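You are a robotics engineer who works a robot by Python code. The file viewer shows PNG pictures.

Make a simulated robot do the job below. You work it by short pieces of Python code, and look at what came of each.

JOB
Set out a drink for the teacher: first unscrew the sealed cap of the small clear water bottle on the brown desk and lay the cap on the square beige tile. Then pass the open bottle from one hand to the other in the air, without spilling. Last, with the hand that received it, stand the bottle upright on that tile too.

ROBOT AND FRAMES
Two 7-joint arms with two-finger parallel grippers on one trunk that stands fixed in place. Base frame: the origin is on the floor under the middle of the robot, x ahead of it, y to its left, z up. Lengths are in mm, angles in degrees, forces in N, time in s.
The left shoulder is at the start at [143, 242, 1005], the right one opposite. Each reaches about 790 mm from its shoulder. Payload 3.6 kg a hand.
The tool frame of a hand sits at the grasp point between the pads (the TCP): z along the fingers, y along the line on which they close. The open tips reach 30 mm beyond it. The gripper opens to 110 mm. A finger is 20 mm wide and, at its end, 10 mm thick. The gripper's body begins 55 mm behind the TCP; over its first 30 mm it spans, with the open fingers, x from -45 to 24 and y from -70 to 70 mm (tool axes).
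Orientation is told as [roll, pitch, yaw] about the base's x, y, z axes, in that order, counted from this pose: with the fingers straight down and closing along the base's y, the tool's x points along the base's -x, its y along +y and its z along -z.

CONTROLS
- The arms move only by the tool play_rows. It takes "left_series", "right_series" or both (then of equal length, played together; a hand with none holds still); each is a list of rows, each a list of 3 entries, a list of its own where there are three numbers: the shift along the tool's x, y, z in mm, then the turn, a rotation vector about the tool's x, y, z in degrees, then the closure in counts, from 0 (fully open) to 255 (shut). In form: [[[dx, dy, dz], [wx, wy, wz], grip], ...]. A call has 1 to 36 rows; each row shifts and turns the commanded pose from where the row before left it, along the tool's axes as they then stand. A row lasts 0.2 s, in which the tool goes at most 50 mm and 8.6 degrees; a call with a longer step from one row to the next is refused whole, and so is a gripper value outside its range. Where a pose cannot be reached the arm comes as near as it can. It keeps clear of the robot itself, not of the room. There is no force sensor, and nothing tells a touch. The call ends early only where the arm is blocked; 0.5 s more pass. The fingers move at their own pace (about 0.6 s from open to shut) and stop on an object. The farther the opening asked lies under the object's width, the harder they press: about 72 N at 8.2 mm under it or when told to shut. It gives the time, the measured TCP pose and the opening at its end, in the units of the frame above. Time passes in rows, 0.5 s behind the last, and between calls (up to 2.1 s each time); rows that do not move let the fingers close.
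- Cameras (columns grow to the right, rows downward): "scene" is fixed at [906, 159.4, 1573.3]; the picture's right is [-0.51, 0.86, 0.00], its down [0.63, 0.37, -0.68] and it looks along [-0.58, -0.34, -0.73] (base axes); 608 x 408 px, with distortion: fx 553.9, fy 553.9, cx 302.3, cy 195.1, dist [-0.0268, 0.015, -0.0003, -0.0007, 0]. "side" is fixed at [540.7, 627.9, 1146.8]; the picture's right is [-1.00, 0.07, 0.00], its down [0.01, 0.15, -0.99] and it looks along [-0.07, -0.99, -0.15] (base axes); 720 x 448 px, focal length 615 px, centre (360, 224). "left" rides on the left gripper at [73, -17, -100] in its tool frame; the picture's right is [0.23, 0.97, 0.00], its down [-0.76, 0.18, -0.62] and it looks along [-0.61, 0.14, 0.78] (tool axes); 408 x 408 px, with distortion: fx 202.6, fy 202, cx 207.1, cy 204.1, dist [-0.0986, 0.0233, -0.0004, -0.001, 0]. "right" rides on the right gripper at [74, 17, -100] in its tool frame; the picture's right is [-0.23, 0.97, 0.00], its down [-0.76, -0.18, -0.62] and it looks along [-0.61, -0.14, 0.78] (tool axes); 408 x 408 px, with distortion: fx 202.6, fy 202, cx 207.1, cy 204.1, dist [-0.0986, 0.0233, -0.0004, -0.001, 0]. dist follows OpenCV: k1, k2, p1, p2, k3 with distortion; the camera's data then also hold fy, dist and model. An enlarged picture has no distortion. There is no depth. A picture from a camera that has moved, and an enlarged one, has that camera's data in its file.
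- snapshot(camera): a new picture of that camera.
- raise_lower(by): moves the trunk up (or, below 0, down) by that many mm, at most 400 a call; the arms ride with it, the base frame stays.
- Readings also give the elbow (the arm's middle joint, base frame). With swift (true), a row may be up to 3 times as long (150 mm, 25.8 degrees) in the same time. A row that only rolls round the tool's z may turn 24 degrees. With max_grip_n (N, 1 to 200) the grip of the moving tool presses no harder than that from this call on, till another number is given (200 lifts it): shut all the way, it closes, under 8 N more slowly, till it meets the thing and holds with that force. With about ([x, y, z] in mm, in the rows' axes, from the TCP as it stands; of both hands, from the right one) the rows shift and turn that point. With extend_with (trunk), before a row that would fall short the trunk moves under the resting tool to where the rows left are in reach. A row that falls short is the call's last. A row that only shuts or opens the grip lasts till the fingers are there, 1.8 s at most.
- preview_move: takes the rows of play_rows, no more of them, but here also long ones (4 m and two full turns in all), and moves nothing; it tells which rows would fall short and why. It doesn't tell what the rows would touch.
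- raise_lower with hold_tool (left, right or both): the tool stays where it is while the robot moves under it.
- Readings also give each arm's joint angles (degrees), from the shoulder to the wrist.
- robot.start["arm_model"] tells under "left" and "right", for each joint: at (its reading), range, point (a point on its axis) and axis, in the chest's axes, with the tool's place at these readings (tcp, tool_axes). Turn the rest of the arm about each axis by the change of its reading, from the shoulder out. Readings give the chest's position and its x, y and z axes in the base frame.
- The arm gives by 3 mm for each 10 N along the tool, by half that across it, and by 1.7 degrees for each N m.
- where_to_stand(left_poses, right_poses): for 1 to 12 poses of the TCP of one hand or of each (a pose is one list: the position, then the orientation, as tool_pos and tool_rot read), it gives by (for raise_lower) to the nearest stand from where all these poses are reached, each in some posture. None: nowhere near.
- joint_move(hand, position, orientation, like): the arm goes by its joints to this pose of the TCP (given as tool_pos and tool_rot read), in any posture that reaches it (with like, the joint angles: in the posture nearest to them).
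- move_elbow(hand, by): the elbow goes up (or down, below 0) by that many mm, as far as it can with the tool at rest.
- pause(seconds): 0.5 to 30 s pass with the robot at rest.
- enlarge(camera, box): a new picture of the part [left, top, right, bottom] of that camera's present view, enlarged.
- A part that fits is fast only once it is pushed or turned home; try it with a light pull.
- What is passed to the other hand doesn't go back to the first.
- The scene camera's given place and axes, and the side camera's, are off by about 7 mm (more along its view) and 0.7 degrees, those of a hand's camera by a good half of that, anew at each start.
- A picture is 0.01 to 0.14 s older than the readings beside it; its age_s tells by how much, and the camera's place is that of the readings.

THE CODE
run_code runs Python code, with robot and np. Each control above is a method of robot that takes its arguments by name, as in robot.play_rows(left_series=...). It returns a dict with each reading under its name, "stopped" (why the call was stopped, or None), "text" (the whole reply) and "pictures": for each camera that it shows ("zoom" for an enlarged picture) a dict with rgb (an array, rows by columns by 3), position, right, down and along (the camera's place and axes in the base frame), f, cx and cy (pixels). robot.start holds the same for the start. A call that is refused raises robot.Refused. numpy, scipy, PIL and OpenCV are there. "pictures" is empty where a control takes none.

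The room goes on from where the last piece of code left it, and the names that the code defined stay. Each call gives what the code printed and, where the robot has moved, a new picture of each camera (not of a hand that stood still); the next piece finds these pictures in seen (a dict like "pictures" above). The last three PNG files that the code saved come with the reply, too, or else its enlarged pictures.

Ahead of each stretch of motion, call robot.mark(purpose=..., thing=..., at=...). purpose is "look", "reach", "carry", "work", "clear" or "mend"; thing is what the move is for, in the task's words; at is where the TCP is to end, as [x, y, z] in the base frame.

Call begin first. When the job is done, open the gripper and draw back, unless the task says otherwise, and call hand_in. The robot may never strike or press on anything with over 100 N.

Request:
begin()

```text
The code runs in /workdir/runs/start0.
t: 0.0
left_tool_pos: [408.4, 58.0, 1218.4]
left_tool_rot: [-0.2, 0.0, 0.1]
left_width: 110.1
left_joint angles: [169.6, 14.2, -94.1, 73.4, -97.0, 150.4, -172.5]
left_elbow: [302.5, 289.9, 1272.1]
right_tool_pos: [350.3, -216.4, 1150.8]
right_tool_rot: [0.0, 0.1, -0.1]
right_width: 110.0
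right_joint angles: [165.1, 48.0, -85.4, 109.1, -103.1, 156.6, -171.3]
right_elbow: [273.2, -457.2, 1195.4]
trunk travel left (down, up): [-125.0, 638.0]
chest position: [125.0, 0.0, 1012.2]
chest axes: [[0.9384, -0.0002, -0.3456], [0.0002, 1.0, 0.0001], [0.3456, -0.0002, 0.9384]]
at 0 s; pictures: scene, right, left, side
```

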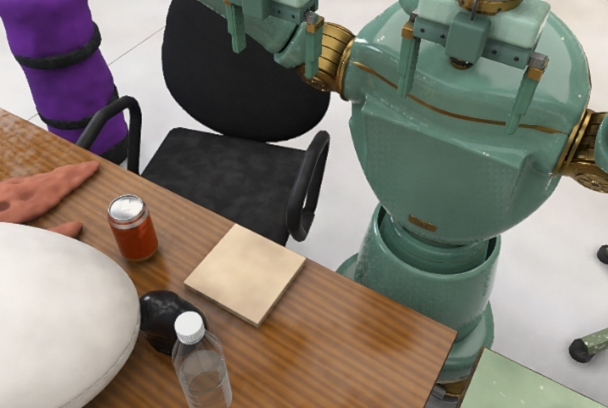

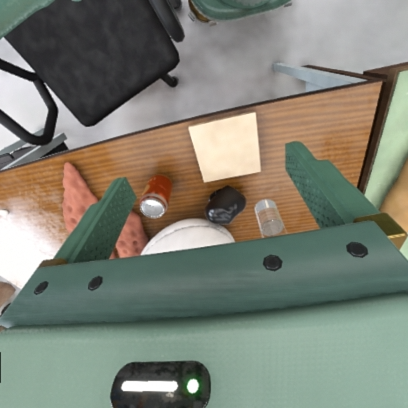

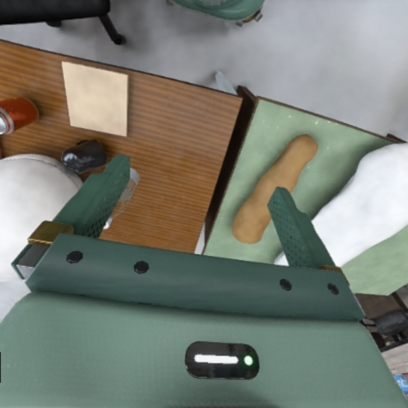

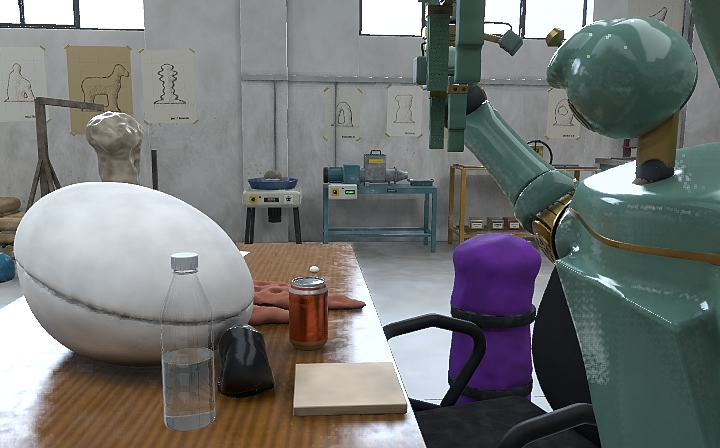

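```python
import pprint
S=robot.start
print(S.keys())
for k,v in S.items():
    if k not in('pictures','text'): pprint.pprint((k,v),width=200)
for c,p in S['pictures'].items():
    print(c,{k:(v if k!='rgb' else v.shape) for k,v in p.items()})
z1=robot.enlarge(camera='side',box=[130,240,290,440])
z2=robot.enlarge(camera='scene',box=[130,280,270,408])
z3=robot.enlarge(camera='side',box=[270,330,430,440])
for z in (z1,z2,z3):
    print({k:(v if k!='rgb' else v.shape) for k,v in z['pictures']['zoom'].items()})
```

```text
dict_keys(['stopped', 'text', 't', 'left_tool_pos', 'left_tool_rot', 'left_width', 'left_joint angles', 'left_elbow', 'right_tool_pos', 'right_tool_rot', 'right_width', 'right_joint angles', 'right_elbow', 'trunk travel left (down, up)', 'chest position', 'chest axes', 'pictures', 'arm_model'])
('stopped', None)
('t', 0.0)
('left_tool_pos', [408.4, 58.0, 1218.4])
('left_tool_rot', [-0.2, 0.0, 0.1])
('left_width', 110.1)
('left_joint angles', [169.6, 14.2, -94.1, 73.4, -97.0, 150.4, -172.5])
('left_elbow', [302.5, 289.9, 1272.1])
('right_tool_pos', [350.3, -216.4, 1150.8])
('right_tool_rot', [0.0, 0.1, -0.1])
('right_width', 110.0)
('right_joint angles', [165.1, 48.0, -85.4, 109.1, -103.1, 156.6, -171.3])
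('right_elbow', [273.2, -457.2, 1195.4])
('trunk travel left (down, up)', [-125.0, 638.0])
('chest position', [125.0, 0.0, 1012.2])
('chest axes', [[0.9384, -0.0002, -0.3456], [0.0002, 1.0, 0.0001], [0.3456, -0.0002, 0.9384]])
('arm_model',
 {'left': {'at': [169.6, 14.18, -94.12, 73.38, -97.05, 150.4, -172.46],
           'axis': [[0.0, -1.0, 0.0001],
                    [-0.9837, 0.0, 0.1799],
                    [-0.1745, -0.2451, -0.9537],
                    [0.978, 0.0696, -0.1968],
                    [-0.1597, 0.8565, -0.4908],
                    [-0.0683, 0.8605, 0.5048],
                    [-0.3472, 0.0036, 0.9378]],
           'point': [[19.3, 173.8, 0.1], [19.3, 241.8, 0.1], [35.6, 264.8, 89.3], [77.1, 290.1, 304.3], [95.7, 226.1, 374.2], [127.0, 58.3, 470.4], [146.1, 58.1, 418.8]],
           'range': [[-66.0, 170.0], [-23.0, 147.0], [-147.0, 147.0], [2.0, 144.0], [-164.0, 164.0], [-164.0, 164.0], [-172.0, 172.0]],
           'slides': [False, False, False, False, False, False, False],
           'tcp': [192.9, 57.7, 292.2],
           'tool_axes': [[-0.9378, -0.0028, -0.3472], [-0.0014, 1.0, -0.0043], [0.3472, -0.0036, -0.9378]]},
  'right': {'at': [165.11, 48.04, -85.4, 109.07, -103.08, 156.56, -171.3],
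            'axis': [[0.0, -1.0, 0.0001],
                     [0.9666, -0.0001, -0.2564],
                     [0.1714, -0.7435, 0.6464],
                     [-0.9787, -0.0535, 0.198],
                     [0.0504, 0.8729, 0.4853],
                     [0.0494, 0.8561, -0.5144],
                     [0.345, 0.0003, -0.9386]],
            'point': [[19.3, -173.6, 0.1], [19.3, -241.6, 0.1], [35.3, -311.2, 60.6], [76.0, -454.2, 223.3], [86.5, -387.8, 292.8], [96.4, -216.9, 387.9], [115.3, -216.9, 336.2]],
            'range': [[-66.0, 170.0], [-23.0, 147.0], [-147.0, 147.0], [2.0, 144.0], [-164.0, 164.0], [-164.0, 164.0], [-172.0, 172.0]],
            'slides': [False, False, False, False, False, False, False],
            'tcp': [161.9, -216.8, 209.5],
            'tool_axes': [[-0.9386, -0.0001, -0.345], [-0.0002, 1.0, 0.0003], [0.345, 0.0003, -0.9386]]}})
scene {'position': array([ 906. ,  159.4, 1573.3]), 'right': array([-0.5072,  0.8618,  0.    ]), 'down': array([ 0.633 ,  0.3725, -0.6786]), 'along': array([-0.5849, -0.3442, -0.7345]), 'f': 553.9, 'cx': 302.3, 'cy': 195.1, 'fy': 553.9, 'dist': array([-0.0268,  0.015 , -0.0003, -0.0007,  0.    ]), 'model': 'radial', 'age_s': 0.077, 'rgb': (408, 608, 3)}
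right {'position': array([ 276. , -199.4, 1254. ]), 'right': array([2.276e-01, 9.737e-01, 3.000e-04]), 'down': array([ 0.7627, -0.1785,  0.6218]), 'along': array([ 0.6055, -0.1413, -0.7832]), 'f': 202.6, 'cx': 207.1, 'cy': 204.1, 'fy': 202.0, 'dist': array([-0.0986,  0.0233, -0.0004, -0.001 ,  0.    ]), 'model': 'radial', 'age_s': 0.026, 'rgb': (408, 408, 3)}
left {'position': array([ 334.2,   38.2, 1318.9]), 'right': array([-0.2307,  0.973 , -0.0031]), 'down': array([0.7598, 0.1822, 0.6241]), 'along': array([ 0.6079,  0.1415, -0.7813]), 'f': 202.6, 'cx': 207.1, 'cy': 204.1, 'fy': 202.0, 'dist': array([-0.0986,  0.0233, -0.0004, -0.001 ,  0.    ]), 'model': 'radial', 'age_s': 0.031, 'rgb': (408, 408, 3)}
side {'position': array([ 540.7,  627.9, 1146.8]), 'right': array([-0.9973,  0.074 ,  0.    ]), 'down': array([ 0.0112,  0.1512, -0.9884]), 'along': array([-0.0732, -0.9857, -0.1516]), 'f': 615.4, 'cx': 360.0, 'cy': 224.0, 'age_s': 0.083, 'rgb': (448, 720, 3)}
{'position': array([ 540.7,  627.9, 1146.8]), 'right': array([-0.9973,  0.074 ,  0.    ]), 'down': array([ 0.0112,  0.1512, -0.9884]), 'along': array([-0.0732, -0.9857, -0.1516]), 'f': 1378.6, 'cx': 696.0, 'cy': -35.8, 'age_s': 0.083, 'rgb': (448, 720, 3)}
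{'position': array([ 906. ,  159.4, 1573.3]), 'right': array([-0.5072,  0.8618,  0.    ]), 'down': array([ 0.633 ,  0.3725, -0.6786]), 'along': array([-0.5849, -0.3442, -0.7345]), 'f': 1756.1, 'cx': 629.7, 'cy': -269.5, 'age_s': 0.077, 'rgb': (410, 608, 3)}
{'position': array([ 540.7,  627.9, 1146.8]), 'right': array([-0.9973,  0.074 ,  0.    ]), 'down': array([ 0.0112,  0.1512, -0.9884]), 'along': array([-0.0732, -0.9857, -0.1516]), 'f': 2506.5, 'cx': 400.7, 'cy': -431.7, 'age_s': 0.083, 'rgb': (448, 720, 3)}
at 0 s; pictures: 002_zoom.png, 003_zoom.png, 004_zoom.png
```

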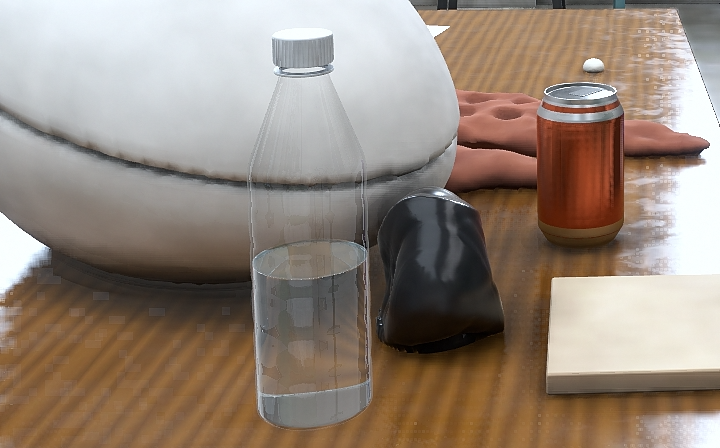

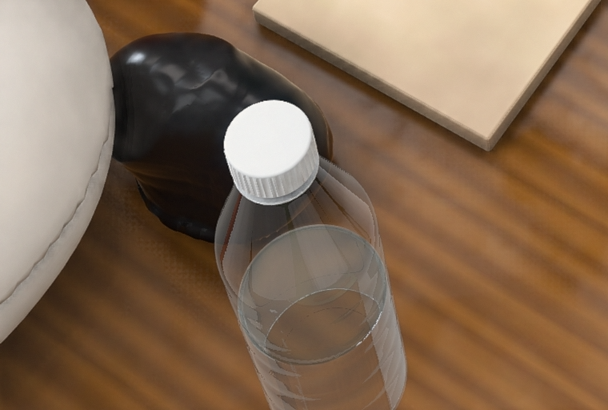

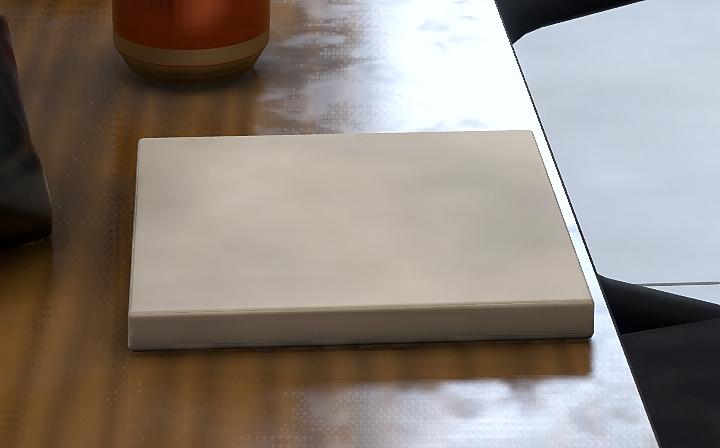

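```python
import cv2
from PIL import Image
from scipy.spatial.transform import Rotation as Rot
np.set_printoptions(precision=2,suppress=True,linewidth=160)
def ray(p,u,v):
    if 'dist' in p and p.get('dist') is not None:
        K=np.array([[p['f'],0,p['cx']],[0,p.get('fy',p['f']),p['cy']],[0,0,1]])
        x,y=cv2.undistortPointsIter(np.array([[[u,v]]],float),K,np.array(p['dist'],float),None,None,(3,100,1e-9))[0,0]
    else:
        x=(u-p['cx'])/p['f']; y=(v-p['cy'])/p.get('fy',p['f'])
    d=x*np.array(p['right'])+y*np.array(p['down'])+np.array(p['along'])
    return np.array(p['position'],float),d/np.linalg.norm(d)
def tri(*rs):
    A=np.zeros((3,3));b=np.zeros(3)
    for o,d in rs:
        M=np.eye(3)-np.outer(d,d);A+=M;b+=M@o
    X=np.linalg.solve(A,b)
    return X,np.array([np.linalg.norm(np.cross(X-o,d)) for o,d in rs])
def onz(r,z):
    o,d=r;return o+d*(z-o[2])/d[2]
def proj(p,X):
    X=np.array(X,float)-p['position']
    x=X@p['right']/(X@p['along']);y=X@p['down']/(X@p['along'])
    if p.get('dist') is not None:
        k1,k2,p1,p2,k3=p['dist'];r2=x*x+y*y;s=1+k1*r2+k2*r2*r2+k3*r2**3
        x,y=x*s+2*p1*x*y+p2*(r2+2*x*x),y*s+p1*(r2+2*y*y)+2*p2*x*y
    return np.array([x*p['f']+p['cx'],y*p.get('fy',p['f'])+p['cy']])
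P0=S['pictures']
Z1,Z2,Z3=[z['pictures']['zoom'] for z in (z1,z2,z3)]
print('cap top',tri(ray(Z1,302.5,33),ray(Z2,268,138)))
zs=robot.enlarge(camera='scene',box=[170,210,320,340])['pictures']['zoom']
zr=robot.enlarge(camera='right',box=[170,100,310,240])['pictures']['zoom']
zl=robot.enlarge(camera='left',box=[40,50,220,230])['pictures']['zoom']
```

```text
cap top (array([ 695.38, -118.94,  998.73]), array([4.16, 4.16]))
at 0 s; pictures: 005_zoom.png, 006_zoom.png, 007_zoom.png
```

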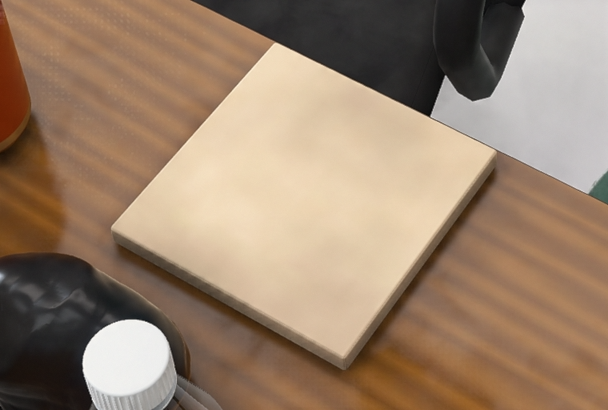

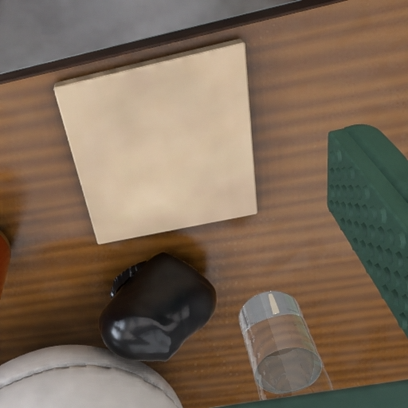

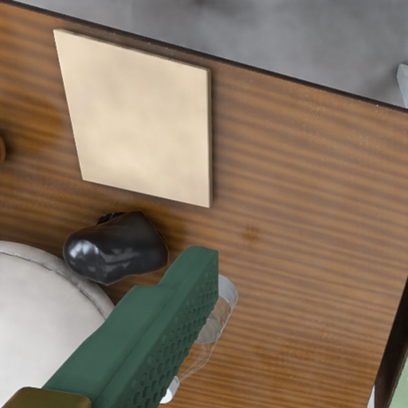

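```python
obs={'A':[(zs,275,42),(Z3,532,130),(zr,54,86),(zl,54,29)],
'B':[(zs,496,152),(Z3,593,301),(zr,245,41),(zl,208,69)],
'C':[(zs,344,359),(Z3,129,314),(zr,257,213),(zl,209,207)],
'D':[(zs,111,230),(Z3,139,139),(zr,98,244),(zl,83,180)]}
for k,o in obs.items():
    print(k,tri(*[ray(*a) for a in o]), tri(*[ray(*a) for a in o[:2]]),tri(*[ray(*a) for a in o[2:]]))
a=robot.enlarge(camera='side',box=[150,244,220,290])['pictures']['zoom']
b=robot.enlarge(camera='side',box=[140,340,260,440])['pictures']['zoom']
c=robot.enlarge(camera='side',box=[0,160,400,448])['pictures']['zoom']
Za,Zb,Zc=a,b,c
```

```text
A (array([ 414.2 , -274.65,  793.34]), array([5.64, 9.6 , 8.94, 4.71])) (array([ 418.75, -269.81,  797.92]), array([7.03, 7.03])) (array([ 411.64, -274.29,  794.29]), array([6.76, 6.76]))
B (array([ 414.45, -124.51,  793.67]), array([3.24, 8.54, 8.86, 4.33])) (array([ 419.26, -121.4 ,  797.43]), array([5.3, 5.3])) (array([ 409.83, -123.86,  801.76]), array([6.03, 6.03]))
C (array([ 564.13, -125.1 ,  794.24]), array([3.56, 6.97, 6.57, 4.57])) (array([ 566.73, -122.59,  797.17]), array([4.93, 4.93])) (array([ 557.41, -124.67,  803.2 ]), array([4.77, 4.77]))
D (array([ 564.53, -274.92,  793.55]), array([5.36, 7.77, 6.32, 4.23])) (array([ 566.93, -270.17,  797.64]), array([6.06, 6.06])) (array([ 562.63, -275.17,  794.13]), array([5.15, 5.15]))
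at 0 s; pictures: 008_zoom.png, 009_zoom.png, 010_zoom.png
```

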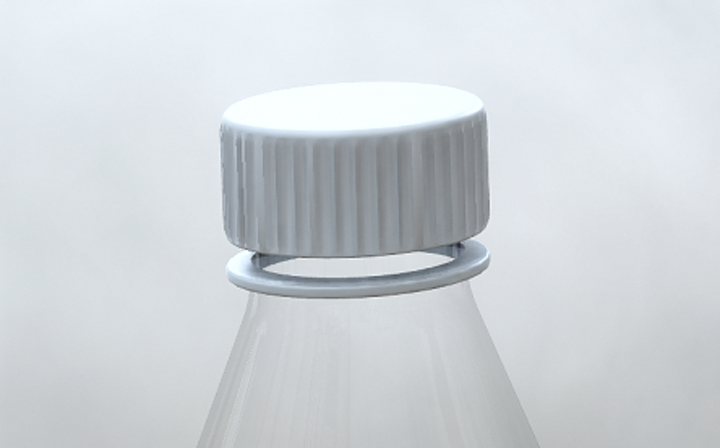

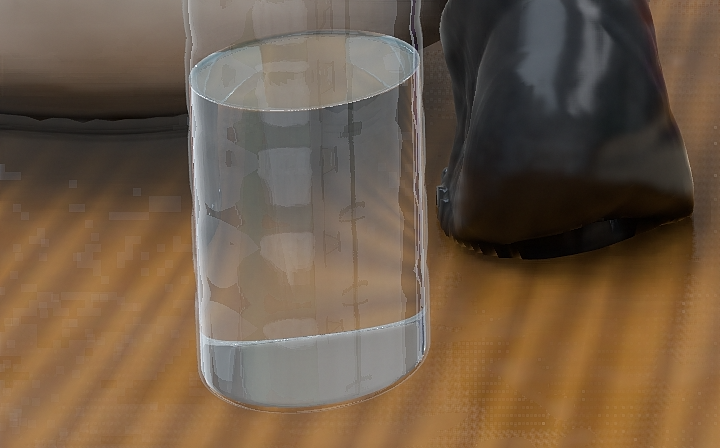

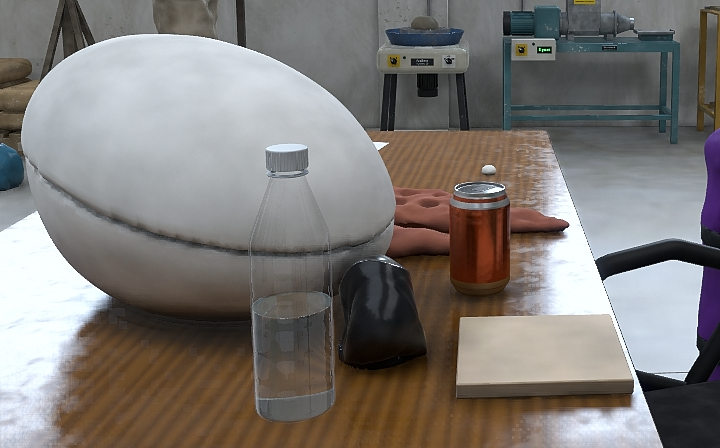

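```python
Fa=robot.enlarge(camera='scene',box=[380,20,560,141])['pictures']['zoom']
Fb=robot.enlarge(camera='side',box=[390,60,550,160])['pictures']['zoom']
Fc=robot.enlarge(camera='scene',box=[200,0,340,94])['pictures']['zoom']
def Rof(rpy):
    return Rot.from_euler('xyz',rpy,degrees=True).as_matrix()@np.diag([-1,1,-1.])
def rpyof(R):
    return Rot.from_matrix(R@np.diag([-1,1,-1.])).as_euler('xyz',degrees=True)
for h in('left','right'):
    R=Rof(S[h+'_tool_rot']);p=np.array(S[h+'_tool_pos'])
    for s in(-1,1):
        X=p+R@np.array([0,s*60,30])
        print(h,s,X,proj(Fa,X),proj(Fb,X),proj(Fc,X))
```

```text
left -1 [ 408.5    -2.1  1188.61] [ 72.67 254.45] [243.53 125.01] [875.42 413.03]
left 1 [ 408.3   117.89 1188.19] [421.4  372.22] [380.93  83.7 ] [1327.44  565.69]
right -1 [ 350.14 -276.4  1120.8 ] [-474.67  115.18] [240.54 391.55] [165.98 232.52]
right 1 [ 350.35 -156.4  1120.8 ] [-236.75  197.8 ] [326.61 403.48] [474.37 339.61]
at 0 s; pictures: 011_zoom.png, 012_zoom.png, 013_zoom.png
```

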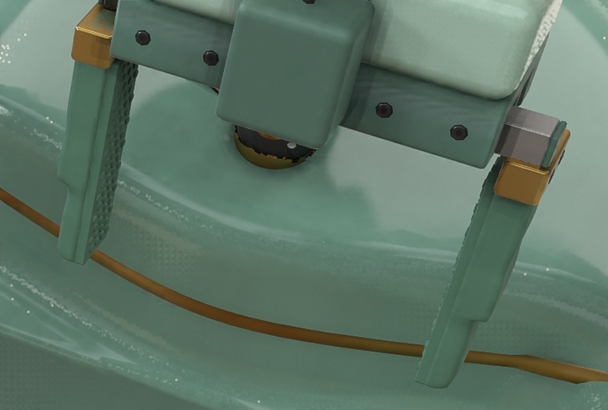

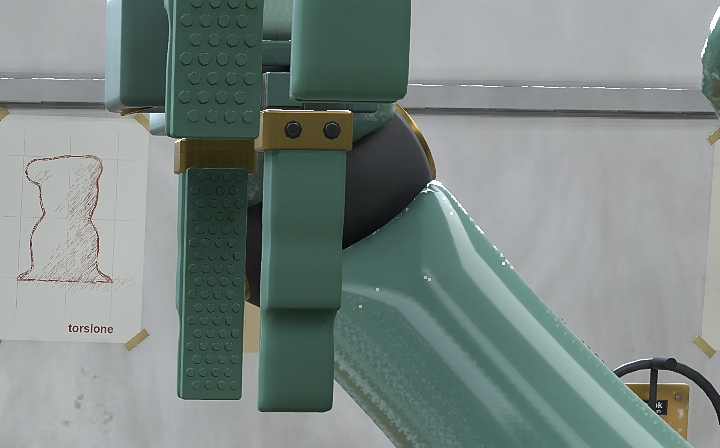

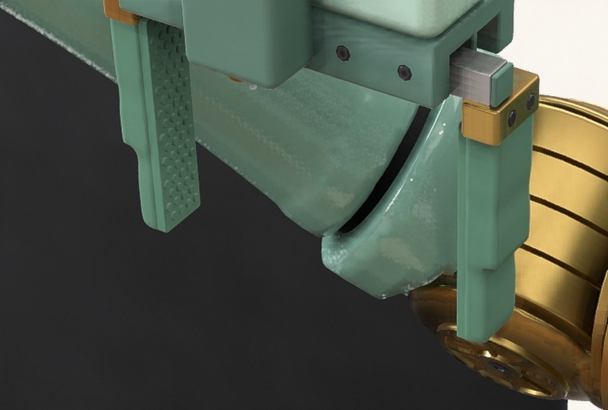

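```python
G=[]
for cam,box in(('right',[90,160,160,230]),('right',[265,125,335,195]),('left',[85,135,155,205]),('left',[250,170,320,240])):
    G.append(robot.enlarge(camera=cam,box=box)['pictures']['zoom'])
im=np.vstack([np.hstack([g['rgb'] for g in G[:2]]),np.hstack([g['rgb'] for g in G[2:]])])
im=cv2.convertScaleAbs(im,alpha=1.5)
for i,g in enumerate(G):
    h='right' if i<2 else 'left'; s=-1 if i%2==0 else 1
    R=Rof(S[h+'_tool_rot']);p=np.array(S[h+'_tool_pos'])
    for x in(10,-10):
        uv=proj(g,p+R@np.array([x,s*55,30]));print(h,s,x,uv)
        cv2.circle(im,(int(uv[0]+408*(i%2)),int(uv[1]+408*(i//2))),2,(255,0,0),-1)
Image.fromarray(im).save('tips.png')
```

```text
right -1 10 [264.06 102.65]
right -1 -10 [324.25 216.77]
right 1 10 [ 92.44 134.19]
right 1 -10 [ 92.24 269.28]
left -1 10 [297.66  82.78]
left -1 -10 [296.08 221.54]
left 1 10 [191.86  56.43]
left 1 -10 [128.69 170.75]
at 0 s; pictures: tips.png
```

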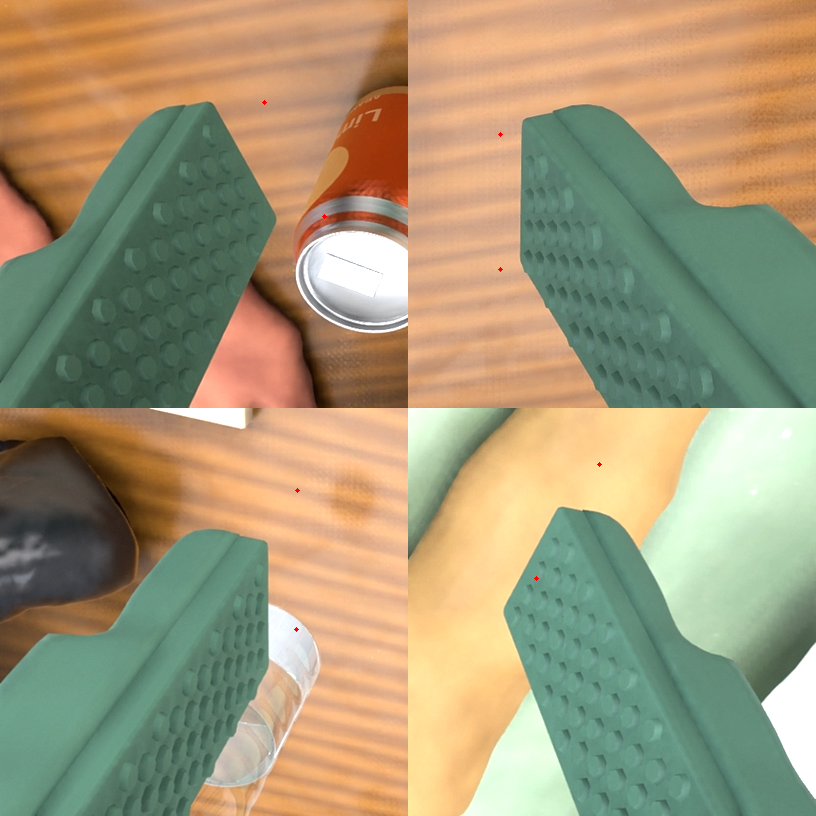

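```python
from scipy.optimize import least_squares
CAMS=['scene','side','left','right']
CAL={c:np.zeros(6) for c in CAMS}
def cor(p,cam,cal=None):
    d=(CAL if cal is None else cal)[cam]
    M=np.array([p['right'],p['down'],p['along']]).T
    q=dict(p);q['position']=np.array(p['position'])+M@d[:3]
    M2=M@Rot.from_rotvec(np.radians(d[3:])).as_matrix()
    q['right'],q['down'],q['along']=M2.T
    return q
def tp(St,h,v): return np.array(St[h+'_tool_pos'])+Rof(St[h+'_tool_rot'])@np.array(v,float)
FIX=[('side',Fb,180,398,tp(S,'right',[-10,-55,30])),('side',Fb,241,398,tp(S,'right',[10,-55,30])),
('side',Fb,261,411,tp(S,'right',[-10,65,30])),('side',Fb,332,411,tp(S,'right',[10,65,30])),
('side',Fb,169,137,tp(S,'left',[-10,-55,30])),('side',Fb,260,137,tp(S,'left',[10,-55,30])),
('scene',Fa,58,257,tp(S,'left',[-10,-65,30])),('scene',Fa,84,264,tp(S,'left',[-10,-55,30])),
('scene',Fa,416,381,tp(S,'left',[-10,55,30])),('scene',Fa,446,389,tp(S,'left',[-10,65,30])),
('scene',Fc,142,224,tp(S,'right',[-10,-65,30])),('scene',Fc,165,233,tp(S,'right',[-10,-55,30])),
('scene',Fc,457,335,tp(S,'right',[-10,55,30])),('scene',Fc,482,343,tp(S,'right',[-10,65,30])),
('right',G[0],210,101,tp(S,'right',[10,-55,30])),('right',G[0],277,218,tp(S,'right',[-10,-55,30])),
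('right',G[1],115,119,tp(S,'right',[10,55,30])),('right',G[1],112,260,tp(S,'right',[-10,55,30])),
('left',G[2],268,133,tp(S,'left',[10,-55,30])),('left',G[2],269,260,tp(S,'left',[-10,-55,30])),
('left',G[3],153,98,tp(S,'left',[10,55,30])),('left',G[3],95,203,tp(S,'left',[-10,55,30]))]
PTS={k:[(c,)+a for c,a in zip(['scene','side','right','left'],o)] for k,o in obs.items()}
PTS['cap']=[('side',Za,353,107),('scene',Z2,268,138)]
PTS['can']=[('side',Z1,580,92),('scene',P0['scene'],126,208),('right',G[0],358,282)]
PTS['deskcorner']=[('scene',P0['scene'],458,331),('right',P0['right'],383,81),('left',P0['left'],243,98)]
def BA():
    keys=list(PTS)
    X0=np.array([tri(*[ray(p,u,v) for c,p,u,v in PTS[k]])[0] for k in keys])
    def res(x):
        cal={c:x[6*i:6*i+6] for i,c in enumerate(CAMS)}
        X=x[24:].reshape(-1,3);r=[]
        for c in CAMS:
            s=1 if c in('scene','side') else .6
            r+=list(cal[c][:3]/(np.array([5,5,8])*s))+list(cal[c][3:]/(0.5*s))
        def e(c,p,u,v,Y,extra):
            q=cor(p,c,cal);dist=np.linalg.norm(Y-q['position'])
            sg=np.hypot(1.0 if p['f']>700 else 0.8,extra*p['f']/dist)
            return list((proj(q,Y)-[u,v])/sg)
        for c,p,u,v,Y in FIX: r+=e(c,p,u,v,Y,0.7)
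        for k,Y in zip(keys,X):
            for c,p,u,v in PTS[k]: r+=e(c,p,u,v,Y,0.6)
        return np.array(r)
    s=least_squares(res,np.r_[np.zeros(24),X0.ravel()],loss='soft_l1')
    for i,c in enumerate(CAMS): CAL[c]=s.x[6*i:6*i+6];print(c,CAL[c])
    W=dict(zip(keys,s.x[24:].reshape(-1,3)))
    for k in W: print(k,W[k])
    print('rms',np.sqrt(np.mean(s.fun**2)),'max',np.abs(s.fun).max())
    return W
W=BA()
```

```text
scene [-1.39  0.49  9.56 -0.18 -0.01 -0.43]
side [ 1.21 -2.84 -3.48 -0.12  0.6  -0.24]
left [ 3.98 -5.4  -2.06 -0.1   0.13  0.14]
right [ 2.63 -1.98 12.79 -0.3  -0.11 -0.25]
A [ 411.69 -272.17  792.34]
B [ 411.88 -124.06  792.17]
C [ 560.69 -124.62  792.75]
D [ 560.68 -272.43  792.7 ]
cap [ 690.7  -119.89  996.26]
can [ 540.53 -389.46  893.46]
deskcorner [403.28 149.06 780.83]
rms 0.5959921248833204 max 2.664729113399091
at 0 s; pictures: none, as the robot has not moved
```

```python
def R_(c,p,u,v): return ray(cor(p,c),u,v)
def onplane(r,X,n):
    o,d=r;n=np.array(n,float);return o+d*((X-o)@n)/(d@n)
cap=W['cap'];sp=cor(Za,'side')['position'];n=cap-sp;n[2]=0;n/=np.linalg.norm(n);rt=np.array([n[1],-n[0],0])
def prof(p,u,v):
    X=onplane(R_('side',p,u,v),cap,n);return np.array([(X-cap)@rt,X[2]])
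for nm,p,u,v in[('capL',Za,220,122),('capR',Za,487,100),('capbotL',Za,225,238),('capbotR',Za,490,222),('ringL',Za,226,272),('ringR',Za,491,255),('neckL',Za,249,297),('neckR',Za,469,282),
 ('shL',Z1,249,182),('shR',Z1,366,172),('watL',Zb,188,80),('watR',Zb,423,58),('botL',Zb,199,372),('botR',Zb,430,345)]:
    print(nm,prof(p,u,v))
print('bottom front',onz(R_('side',Zb,320,410),781),'tile bottom',onplane(R_('side',Z3,129,349),W['C'],[0,1,0]))
print('black top',tri(R_('side',Z1,432,190),R_('scene',Z2,170,75),R_('right',zr,145,330)))
print('black base', [onz(R_('side',Zb,u,v),785) for u,v in[(440,225),(520,258),(693,215)]])
print('black in right cam z=820',[onz(R_('right',zr,u,v),820) for u,v in[(100,320),(160,254),(215,295),(170,358)]])
print('white left edge (scene)',[onz(R_('scene',P0['scene'],u,v),900) for u,v in[(60,232),(120,268),(140,310),(120,370),(85,405)]])
print('white in left cam',[onz(R_('left',P0['left'],u,v),900) for u,v in[(20,154),(60,163),(82,180)]])
print('armrest L',tri(R_('scene',P0['scene'],322,135),R_('side',P0['side'],585,410)))
print('armrest R',tri(R_('scene',P0['scene'],125,101),R_('side',P0['side'],440,319)))
Ch=robot.enlarge(camera='side',box=[380,200,720,448])['pictures']['zoom']
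Ch2=robot.enlarge(camera='scene',box=[0,0,380,260])['pictures']['zoom']
Ch3=robot.enlarge(camera='right',box=[0,0,220,220])['pictures']['zoom']
```

```text
capL [-15.99 995.18]
capR [ 16.22 996.3 ]
capbotL [-15.98 980.4 ]
capbotR [ 16.06 980.6 ]
ringL [-16.03 976.06]
ringR [ 16.04 976.33]
neckL [-13.41 972.7 ]
neckR [ 13.24 973.  ]
shL [-31.1  915.07]
shR [ 31.28 915.64]
watL [-31.71 868.11]
watR [ 31.54 868.17]
botL [-32.35 782.28]
botR [ 30.93 782.  ]
bottom front [685.06 -91.28 781.  ] tile bottom [ 560.98 -124.62  780.98]
black top (array([ 633.32, -245.63,  857.54]), array([ 8.64,  3.58, 10.47]))
black base [array([ 668.2 , -201.92,  785.  ]), array([ 640.47, -175.93,  785.  ]), array([ 589.53, -203.9 ,  785.  ])]
black in right cam z=820 [array([ 630.15, -286.83,  820.  ]), array([ 566.56, -216.22,  820.  ]), array([ 624.17, -173.12,  820.  ]), array([ 696.87, -227.76,  820.  ])]
white left edge (scene) [array([ 633.2 , -435.04,  900.  ]), array([ 635.33, -308.7 ,  900.  ]), array([ 673.2, -236.2,  900. ]), array([ 752.24, -198.83,  900.  ]), array([ 807.77, -203.79,  900.  ])]
white in left cam [array([ 607.35, -344.67,  900.  ]), array([ 611.75, -250.46,  900.  ]), array([ 650.03, -202.98,  900.  ])]
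armrest L (array([  69.25, -293.17,  708.66]), array([23.67, 23.67]))
armrest R (array([ 214.34, -756.93,  718.85]), array([21.56, 21.56]))
at 0 s; pictures: 018_zoom.png, 019_zoom.png, 020_zoom.png
```

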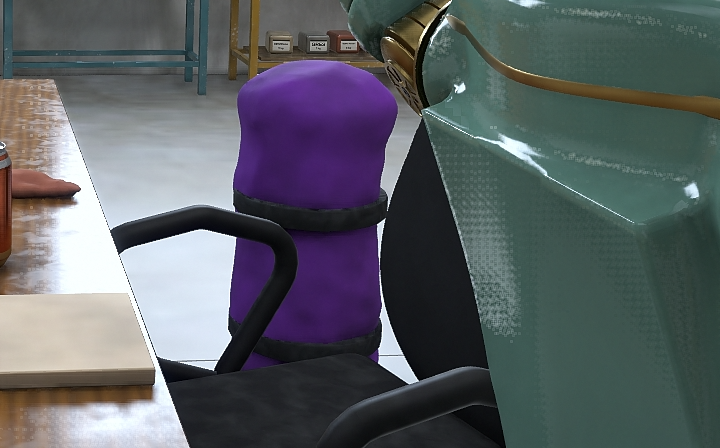

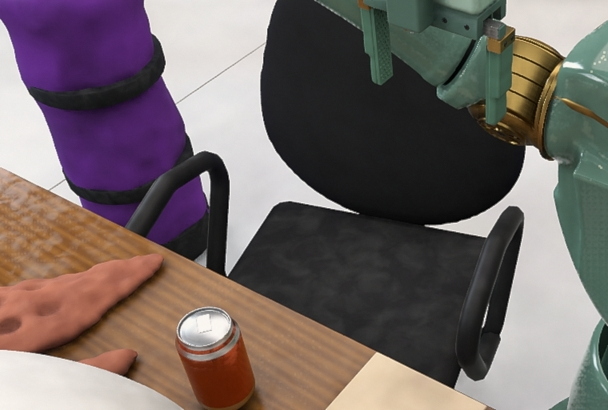

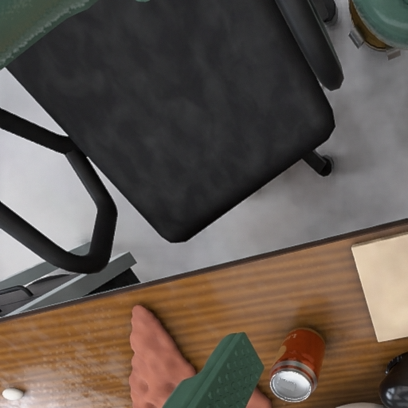

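```python
AM=S['arm_model']
def chest(St): return np.array(St['chest position']),np.array(St['chest axes']).T
def fk(h,q,St=S,full=False):
    m=AM[h];R=np.eye(3);t=np.zeros(3);pts=[]
    for a,p,q0,qi in zip(m['axis'],m['point'],m['at'],q):
        a=np.array(a);p=np.array(p)
        pts.append(R@p+t)
        Ri=Rot.from_rotvec(a/np.linalg.norm(a)*np.radians(qi-q0)).as_matrix()
        t=t+R@(p-Ri@p);R=R@Ri
    c,C=chest(St)
    pos=c+C@(R@np.array(m['tcp'])+t);RR=C@R@np.array(m['tool_axes']).T
    if full: return pos,RR,np.array([c+C@p for p in pts])
    return pos,RR
for h in('left','right'):
    p,R,pts=fk(h,S[h+'_joint angles'],full=True);print(p,rpyof(R),pts[3])
def ik(h,pos,R,q0,St=S,w=0.02):
    rg=np.array(AM[h]['range']);q0=np.clip(np.array(q0,float),rg[:,0]+.01,rg[:,1]-.01)
    def f(q):
        p,RR=fk(h,q,St)
        return np.r_[p-pos,Rot.from_matrix(RR@R.T).as_rotvec()*200,w*(q-q0)]
    s=least_squares(f,q0,bounds=(rg[:,0],rg[:,1]))
    return s.x,np.linalg.norm(s.fun[:6])
def side_R(yaw,down=0,camup=True):
    y,d=np.radians([yaw,down])
    z=np.array([np.cos(y)*np.cos(d),np.sin(y)*np.cos(d),-np.sin(d)])
    x=np.array([np.cos(y)*np.sin(d),np.sin(y)*np.sin(d),np.cos(d)])*(1 if camup else -1)
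    return np.array([x,np.cross(z,x),z]).T
def sols(h,pos,R,n=14,St=S):
    rg=np.array(AM[h]['range']);rs=np.random.RandomState(0);out=[]
    for i in range(n):
        q,e=ik(h,np.array(pos,float),R,rs.uniform(rg[:,0]*.8,rg[:,1]*.8),St)
        if e<2: out.append(q)
    for q in sorted(out,key=lambda q:(q[5]>0,q[2])): print('  ',q.round(0),fk(h,q,St,True)[2][3].round(0))
for cu in(True,False):
    print('left grasp camup',cu);sols('left',[691,-120,891],side_R(-50,10,cu))
print('right cap');sols('right',[520,-40,1020],Rof([0,0,0]))
```

```text
[ 406.79   57.62 1219.78] [-0.22 -0.06  0.07] [ 302.56  290.13 1271.13]
[ 349.18 -216.74 1152.67] [-0.04  0.06  0.  ] [ 273.52 -454.1  1195.53]
left grasp camup True
   [ 129.    1. -134.   83.  -22.  -35.  -13.] [ 445.  225. 1089.]
   [ 106.   13. -100.   83.    3.  -24.  -79.] [453. 282. 980.]
   [  98.   13.  -88.   83.   17.  -25. -104.] [447. 284. 940.]
   [  97.   13.  -87.   83.   18.  -25. -106.] [446. 284. 937.]
   [  88.   12.  -74.   83.   30.  -29. -128.] [435. 277. 896.]
   [  66.   -3.  -40.   83.   46.  -46. -172.] [381. 207. 805.]
   [ 55. -23. -15.  83.  45. -61. 164.] [330. 113. 790.]
   [ 119.    8. -118.   83.  151.   28.  125.] [ 454.  261. 1041.]
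   [  88.   12.  -74.   83. -164.   29.   36.] [434. 277. 895.]
   [  82.   10.  -66.   83. -160.   32.   23.] [425. 267. 870.]
   [  67.   -2.  -41.   83. -158.   45.  -13.] [385. 212. 808.]
   [  63.   -6.  -35.   83. -159.   49.  -22.] [372. 191. 797.]
   [  58.  -16.  -23.   83. -164.   56.  -39.] [346. 145. 787.]
   [  58.  -16.  -23.   83. -164.   56.  -39.] [346. 145. 787.]
left grasp camup False
   [102.  13. -94.  83.   9. -24.  89.] [451. 284. 962.]
   [ 73.   4. -51.  83.  43. -39.  21.] [403. 240. 830.]
   [ 68.  -0. -44.  83.  45. -43.  12.] [389. 219. 813.]
   [ 66.  -3. -40.  83.  46. -46.   9.] [382. 208. 806.]
   [ 61. -11. -29.  83.  46. -52.  -3.] [360. 170. 791.]
   [ 57. -17. -21.  83.  46. -57. -10.] [343. 139. 787.]
   [ 55. -23. -15.  83.  45. -61. -16.] [330. 113. 790.]
   [ 55. -23. -15.  83.  45. -61. -16.] [330. 113. 790.]
   [  87.   11.  -72.   83. -163.   29. -146.] [433. 276. 890.]
   [  58.  -16.  -23.   83. -164.   56.  141.] [346. 145. 787.]
   [  58.  -16.  -23.   83. -164.   56.  141.] [346. 145. 787.]
right cap
   [ 152.   14. -109.   88.  164. -105.   98.] [ 379. -293. 1206.]
   [ 146.   16. -100.   88.  161. -112.  106.] [ 395. -300. 1183.]
   [ 142.   16.  -95.   88.  160. -118.  111.] [ 405. -302. 1166.]
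   [ 139.   17.  -90.   88.  160. -122.  115.] [ 413. -303. 1153.]
   [ 135.   16.  -86.   88.  160. -128.  120.] [ 420. -302. 1139.]
   [ 135.   16.  -85.   88.  160. -128.  120.] [ 421. -302. 1138.]
   [ 134.   16.  -83.   88.  160. -130.  122.] [ 424. -302. 1132.]
   [ 155.   13. -113.   88.  -78.  102. -149.] [ 370. -288. 1217.]
   [ 128.   15.  -75.   88. -128.  141. -157.] [ 435. -296. 1106.]
at 0 s; pictures: none, as the robot has not moved
```

```python
print('left grasp -70');sols('left',[691,-120,896],side_R(-70,10))
print('left WP');sols('left',[520,-40,940],side_R(-90,10))
print('right receive');sols('right',[520,-40,895],side_R(65,5))
print('right place');sols('right',[486,-210,863],side_R(45,5))
print('right cap on tile');sols('right',[520,-160,825],Rof([0,0,0]))
print('green things',[onz(R_('left',P0['left'],u,v),800).round() for u,v in[(305,140),(245,238),(400,146),(312,222),(275,262),(257,99)]])
def rows_to(p0,R0,p1,R1,grip,n=None,vmax=45,wmax=8.0,ease=False):
    rv=Rot.from_matrix(R0.T@R1).as_rotvec();d=np.array(p1,float)-p0
    if n is None: n=max(1,int(np.ceil(max(np.linalg.norm(d)/vmax,np.degrees(np.linalg.norm(rv))/wmax))))
    rows=[];R=R0
    for i in range(n):
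        rows.append([list(R.T@d/n),list(np.degrees(rv)/n),grip]);R=R@Rot.from_rotvec(rv/n).as_matrix()
    return rows
r=robot.preview_move(left_series=rows_to(np.array(S['left_tool_pos']),Rof(S['left_tool_rot']),[650,-5,915],side_R(-70,10),0))
print(r['text'],r.keys())
```

```text
left grasp -70
   [ 116.   10. -116.   70. -121.  -19.   52.] [ 455.  268. 1025.]
   [ 91.  11. -72.  70. 117. -25. 142.] [440. 276. 911.]
   [ 65. -23.  -3.  70.  72. -80. 148.] [365. 118. 822.]
   [106.  13. -99.  70.  -3.  13. -96.] [453. 281. 981.]
   [105.  13. -97.  70. -10.  13. -91.] [453. 282. 976.]
   [102.  13. -91.  70. -31.  15. -75.] [451. 283. 961.]
   [ 95.  12. -80.  70. -63.  21. -55.] [445. 281. 929.]
   [ 93.  12. -77.  70. -68.  22. -53.] [443. 279. 922.]
   [ 85.   9. -62.  70. -90.  33. -48.] [431. 265. 885.]
   [ 84.   8. -60.  70. -92.  34. -48.] [430. 263. 881.]
   [ 83.   8. -59.  70. -94.  35. -49.] [429. 260. 878.]
   [  66.  -14.  -17.   70. -139.   70.  -68.] [380. 158. 818.]
   [  66.  -15.  -15.   70. -141.   71.  -69.] [378. 153. 818.]
left WP
   [ 130.   33. -121.  111. -130.  -26.   57.] [ 408.  390. 1084.]
   [ 89.  36. -69. 111. 127. -35. 147.] [397. 403. 916.]
   [  51.  -23.   -0.  111.  111. -134. -172.] [314. 120. 773.]
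   [ 113.   38. -100.  111.  -13.   20.  -91.] [ 407.  410. 1015.]
   [102.  38. -86. 111. -44.  24. -66.] [404. 412. 971.]
   [ 93.  37. -74. 111. -64.  31. -53.] [399. 407. 933.]
   [ 91.  37. -72. 111. -67.  33. -52.] [398. 405. 926.]
   [ 82.  33. -61. 111. -81.  42. -48.] [392. 392. 887.]
   [ 77.  31. -55. 111. -87.  47. -47.] [387. 382. 868.]
   [ 69.  25. -44. 111. -99.  60. -48.] [377. 354. 829.]
   [  59.   11.  -28.  111. -117.   81.  -54.] [357. 290. 782.]
   [  54.   -0.  -18.  111. -132.   98.  -63.] [340. 232. 762.]
right receive
   [  89.   55.  -86.  129.   -1.  -11. -101.] [ 334. -480.  934.]
   [ 109.   53. -108.  129.  125.   18.  125.] [ 351. -475.  991.]
   [  72.   52.  -66.  129. -138.   16.   18.] [ 317. -472.  884.]
   [  70.   52.  -64.  129. -135.   17.   13.] [ 315. -470.  877.]
   [  66.   50.  -60.  129. -131.   20.    7.] [ 311. -466.  865.]
   [  50.   41.  -39.  129. -123.   36.  -18.] [ 287. -431.  801.]
   [  47.   37.  -35.  129. -124.   41.  -22.] [ 280. -418.  786.]
   [  43.   32.  -29.  129. -125.   48.  -29.] [ 271. -394.  764.]
   [  37.   19.  -18.  129. -131.   65.  -41.] [ 254. -335.  728.]
   [  33.    6.  -10.  129. -139.   81.  -54.] [ 241. -268.  709.]
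   [  32.   -1.   -5.  129. -144.   90.  -61.] [ 236. -231.  707.]
right place
   [ 68.  87. -79. 139. -71. -19. -33.] [ 179. -552.  981.]
   [ 40.  87. -50. 139. -70. -18. -35.] [ 174. -552.  974.]
   [ 34.  86. -44. 139. -70. -17. -36.] [ 173. -552.  972.]
   [ 12.  83. -20. 139. -66. -12. -43.] [ 163. -550.  955.]
   [ 10.  82. -17. 139. -65. -11. -45.] [ 161. -550.  950.]
   [  2.  75.  -7. 139. -27.  -5. -88.] [ 145. -543.  919.]
   [  2.  75.  -6. 139. -20.  -4. -95.] [ 144. -542.  916.]
   [   2.   74.   -5.  139.    2.   -4. -118.] [ 142. -540.  910.]
   [ 36.  86. -45. 139. 101.  17. 136.] [ 173. -552.  973.]
   [   1.   55.    4.  139. -109.   24.  -28.] [ 112. -497.  827.]
   [  12.   12.   20.  139. -126.   78.  -60.] [ 126. -314.  701.]
   [  13.   10.   21.  139. -128.   81.  -61.] [ 129. -305.  699.]
right cap on tile
   [ 119.   40.  -99.  112.  127. -101.  102.] [ 397. -421. 1042.]
   [ 108.   41.  -86.  112.  127. -114.  109.] [ 399. -423.  999.]
   [ 138.   34. -123.  112.  -96.   80. -135.] [ 391. -398. 1117.]
   [  95.   38.  -70.  112. -145.  131. -158.] [ 398. -414.  948.]
   [ -40.  147.   54.  112.  -93.   77. -135.] [ 389. -392. 1129.]
green things [array([456., 341., 800.]), array([860., 315., 800.]), array([397., 625., 800.]), array([725., 527., 800.]), array([979., 499., 800.]), array([394., 178., 800.])]
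every row is in reach dict_keys(['stopped', 'text', 'every row is in reach', 'pictures'])
at 0 s; pictures: scene, side
```

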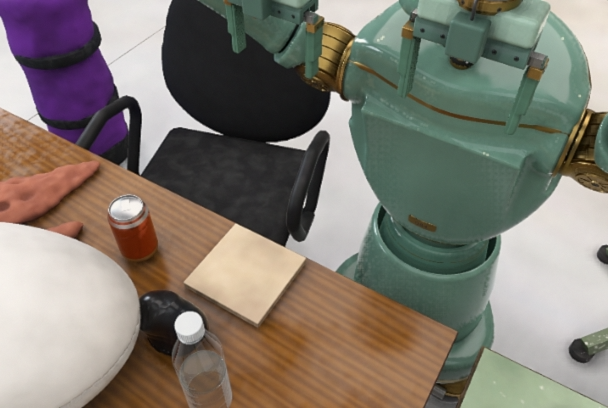

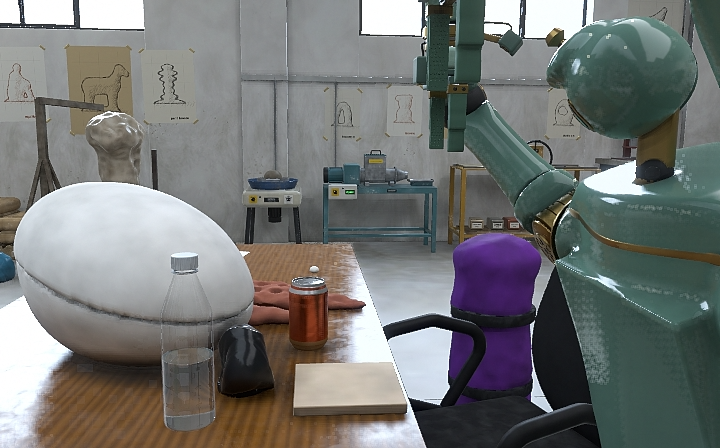

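```python
ST=S
def pose(h,St=None):
    St=St or ST
    return np.array(St[h+'_tool_pos'],float),Rof(St[h+'_tool_rot'])
def bez(P,t):
    P=[np.array(p,float) for p in P]
    while len(P)>1: P=[a*(1-t)+b*t for a,b in zip(P[:-1],P[1:])]
    return P[0]
def prof_s(n,ramp=2):
    v=np.array([min(1,(i+1)/(ramp+1),(n-i)/(ramp+1)) for i in range(n)]);return np.r_[0,np.cumsum(v)/v.sum()]
def poses_to_rows(ps,grips):
    rows=[]
    for (p0,R0),(p1,R1),g in zip(ps[:-1],ps[1:],grips):
        rows.append([[float(x) for x in R0.T@(p1-p0)],[float(x) for x in np.degrees(Rot.from_matrix(R0.T@R1).as_rotvec())],int(round(g))])
    return rows
def curve(P,R0,R1,n,grip,ramp=2,rspan=(0,1)):
    rv=Rot.from_matrix(R0.T@R1).as_rotvec();ps=[]
    for s in prof_s(n,ramp):
        r=np.clip((s-rspan[0])/(rspan[1]-rspan[0]),0,1)
        ps.append((bez(P,s),R0@Rot.from_rotvec(rv*r).as_matrix()))
    g=[grip]*n if np.isscalar(grip) else list(np.linspace(grip[0],grip[1],n))
    rows=poses_to_rows(ps,g)
    print('rows',n,'max step',max(np.linalg.norm(r[0]) for r in rows).round(1),max(np.linalg.norm(r[1]) for r in rows).round(1))
    return rows
def show(r):
    global ST
    ST=r;print(r['text'])
BOT=np.array([690.5,-120,781.])
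RL=side_R(-80,10);GL=BOT+[0,0,115]
fw=np.array([np.cos(np.radians(-80)),np.sin(np.radians(-80)),0])
pre=GL-fw*90+[0,0,6]
p0,R0=pose('left')
rows=curve([p0,p0+[120,20,-110],pre-fw*70+[0,0,25],pre],R0,RL,19,0)
pv=robot.preview_move(left_series=rows);print(pv['text'])
if pv['text'].startswith('every'):
    robot.mark(purpose='reach',thing='water bottle',at=[float(x) for x in GL])
    show(robot.play_rows(left_series=rows))
```

```text
rows 19 max step 31.3 7.1
every row is in reach
t: 4.3
left_tool_pos: [674.2, -31.4, 903.2]
left_tool_rot: [0.7, 80.0, 100.9]
left_width: 110.1
left_joint angles: [83.8, 21.1, -57.8, 75.4, -74.1, 49.7, -70.8]
left_elbow: [417.6, 331.1, 886.0]
right_tool_pos: [350.4, -216.3, 1150.7]
right_tool_rot: [0.0, 0.1, -0.1]
right_width: 110.0
right_joint angles: [165.1, 48.0, -85.4, 109.1, -103.0, 156.6, -171.3]
right_elbow: [273.2, -457.2, 1195.4]
left joints allow a turn about the tool's z of: [100.0, -320.0]
trunk travel left (down, up): [-125.0, 638.0]
chest position: [125.2, 0.1, 1012.1]
chest axes: [[0.9383, 0.0, -0.3457], [0.0, 1.0, 0.0], [0.3457, 0.0, 0.9383]]
at 4 s; pictures: scene, left, side
```

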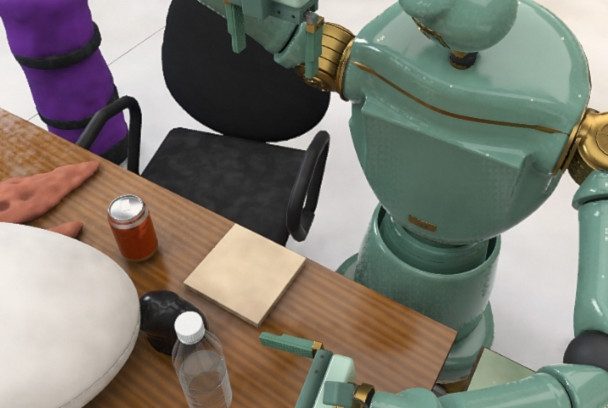

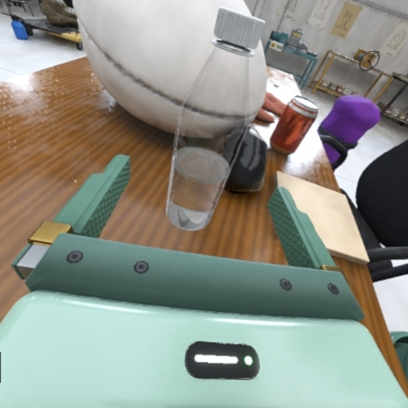

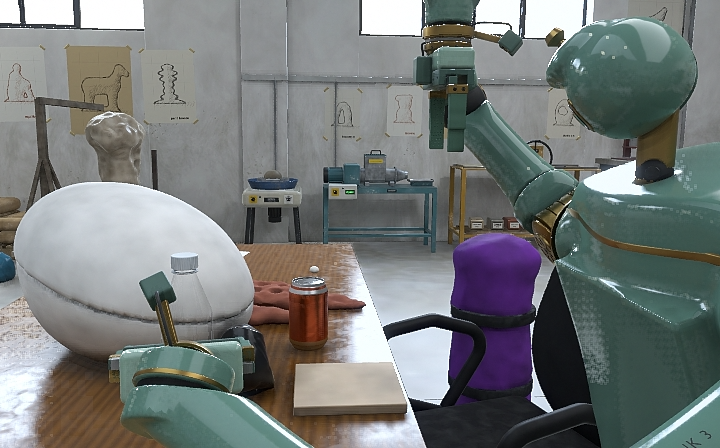

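```python
import copy
S1=ST
L1=robot.enlarge(camera='left',box=[120,0,360,240])['pictures']['zoom']
def draw_bottle(p,cam,base,axis=(0,0,1),capon=True,scale=2):
    q=cor(p,cam);im=cv2.resize(p['rgb'],None,fx=scale,fy=scale,interpolation=cv2.INTER_CUBIC)
    a=np.array(axis,float);a/=np.linalg.norm(a);e1=np.cross(a,[0,1,0]);e1/=np.linalg.norm(e1);e2=np.cross(a,e1)
    for hh,r in[(1,31.5),(134,31.3),(195,16)]+([(199.5,16),(215,16)] if capon else []):
        for t in np.linspace(0,2*np.pi,36,endpoint=False):
            uv=(proj(q,base+a*hh+r*(np.cos(t)*e1+np.sin(t)*e2))+.5)*scale-.5
            cv2.circle(im,(int(round(uv[0])),int(round(uv[1]))),1,(255,0,0),-1)
    return im
Image.fromarray(draw_bottle(L1,'left',BOT)).save('l1.png')
```

```text
at 4 s; pictures: l1.png
```

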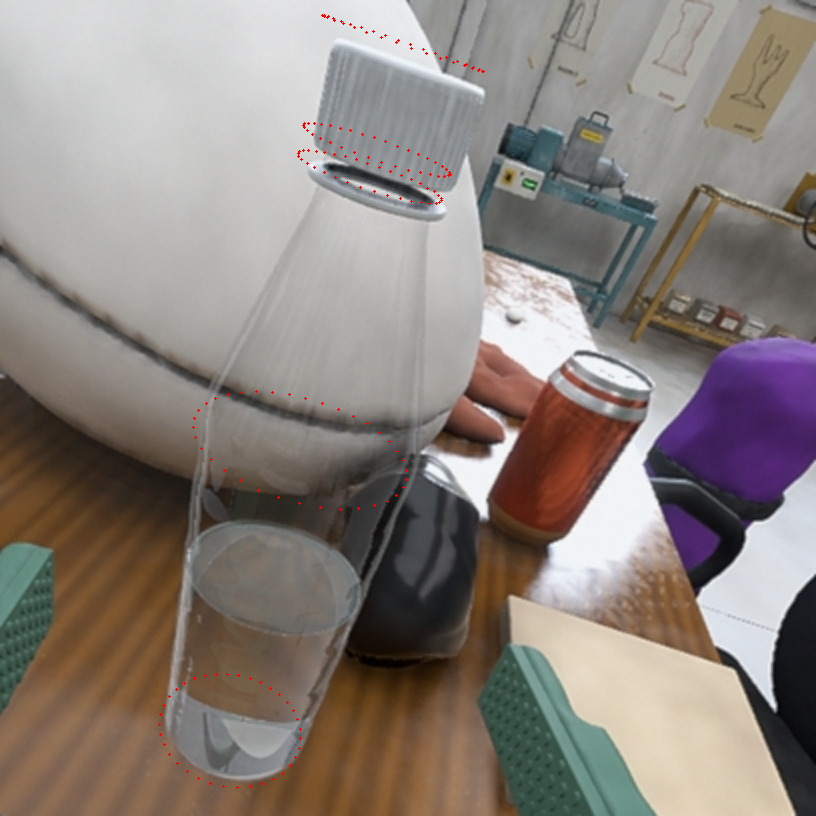

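```python
PTS['cap'].append(('left',L1,205.5,32))
PTS['ring']=[('left',L1,188,95),('side',Za,358.5,266)]
PTS['can'].append(('left',L1,306,187))
PTS['D'].append(('left',L1,254,298));PTS['A'].append(('left',L1,368.5,335.5))
PTS['base']=[('left',L1,117,364),('side',Zb,314.5,362),('right',zr,269,316)]
W=BA()
Image.fromarray(draw_bottle(L1,'left',np.r_[W['cap'][:2],W['cap'][2]-215])).save('l1.png')
Fd=robot.enlarge(camera='scene',box=[240,314,380,408])['pictures']['zoom']
im=Fd['rgb'].copy()
for x in(-10,10):
    for y in(55,65):
        uv=proj(cor(Fd,'scene'),tp(S1,'left',[x,y,30]));print(x,y,uv);cv2.circle(im,(int(uv[0]),int(uv[1])),1,(255,0,0),-1)
Image.fromarray(im).save('fd.png')
```

```text
scene [ 0.45  1.85 11.71 -0.03 -0.12 -0.51]
side [ 2.15 -3.59 -1.07 -0.19  0.59 -0.45]
left [ 3.34 -4.83 -3.72  0.07  0.25  0.12]
right [ 3.02 -1.43 13.07 -0.05 -0.24 -0.37]
A [ 410.23 -273.13  792.34]
B [ 410.23 -124.86  792.33]
C [ 558.89 -125.23  792.43]
D [ 559.16 -273.15  792.17]
cap [ 688.91 -119.98  995.05]
can [ 539.28 -389.84  892.54]
deskcorner [401.3  148.05 780.39]
ring [ 688.89 -118.5   975.36]
base [ 689.55 -118.89  781.72]
rms 0.6801260858344397 max 2.722705799347161
-10 55 [ 92.45 134.9 ]
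-10 65 [105.39 107.14]
10 55 [78.54 99.96]
10 65 [91.85 71.98]
at 4 s; pictures: l1.png, fd.png
```

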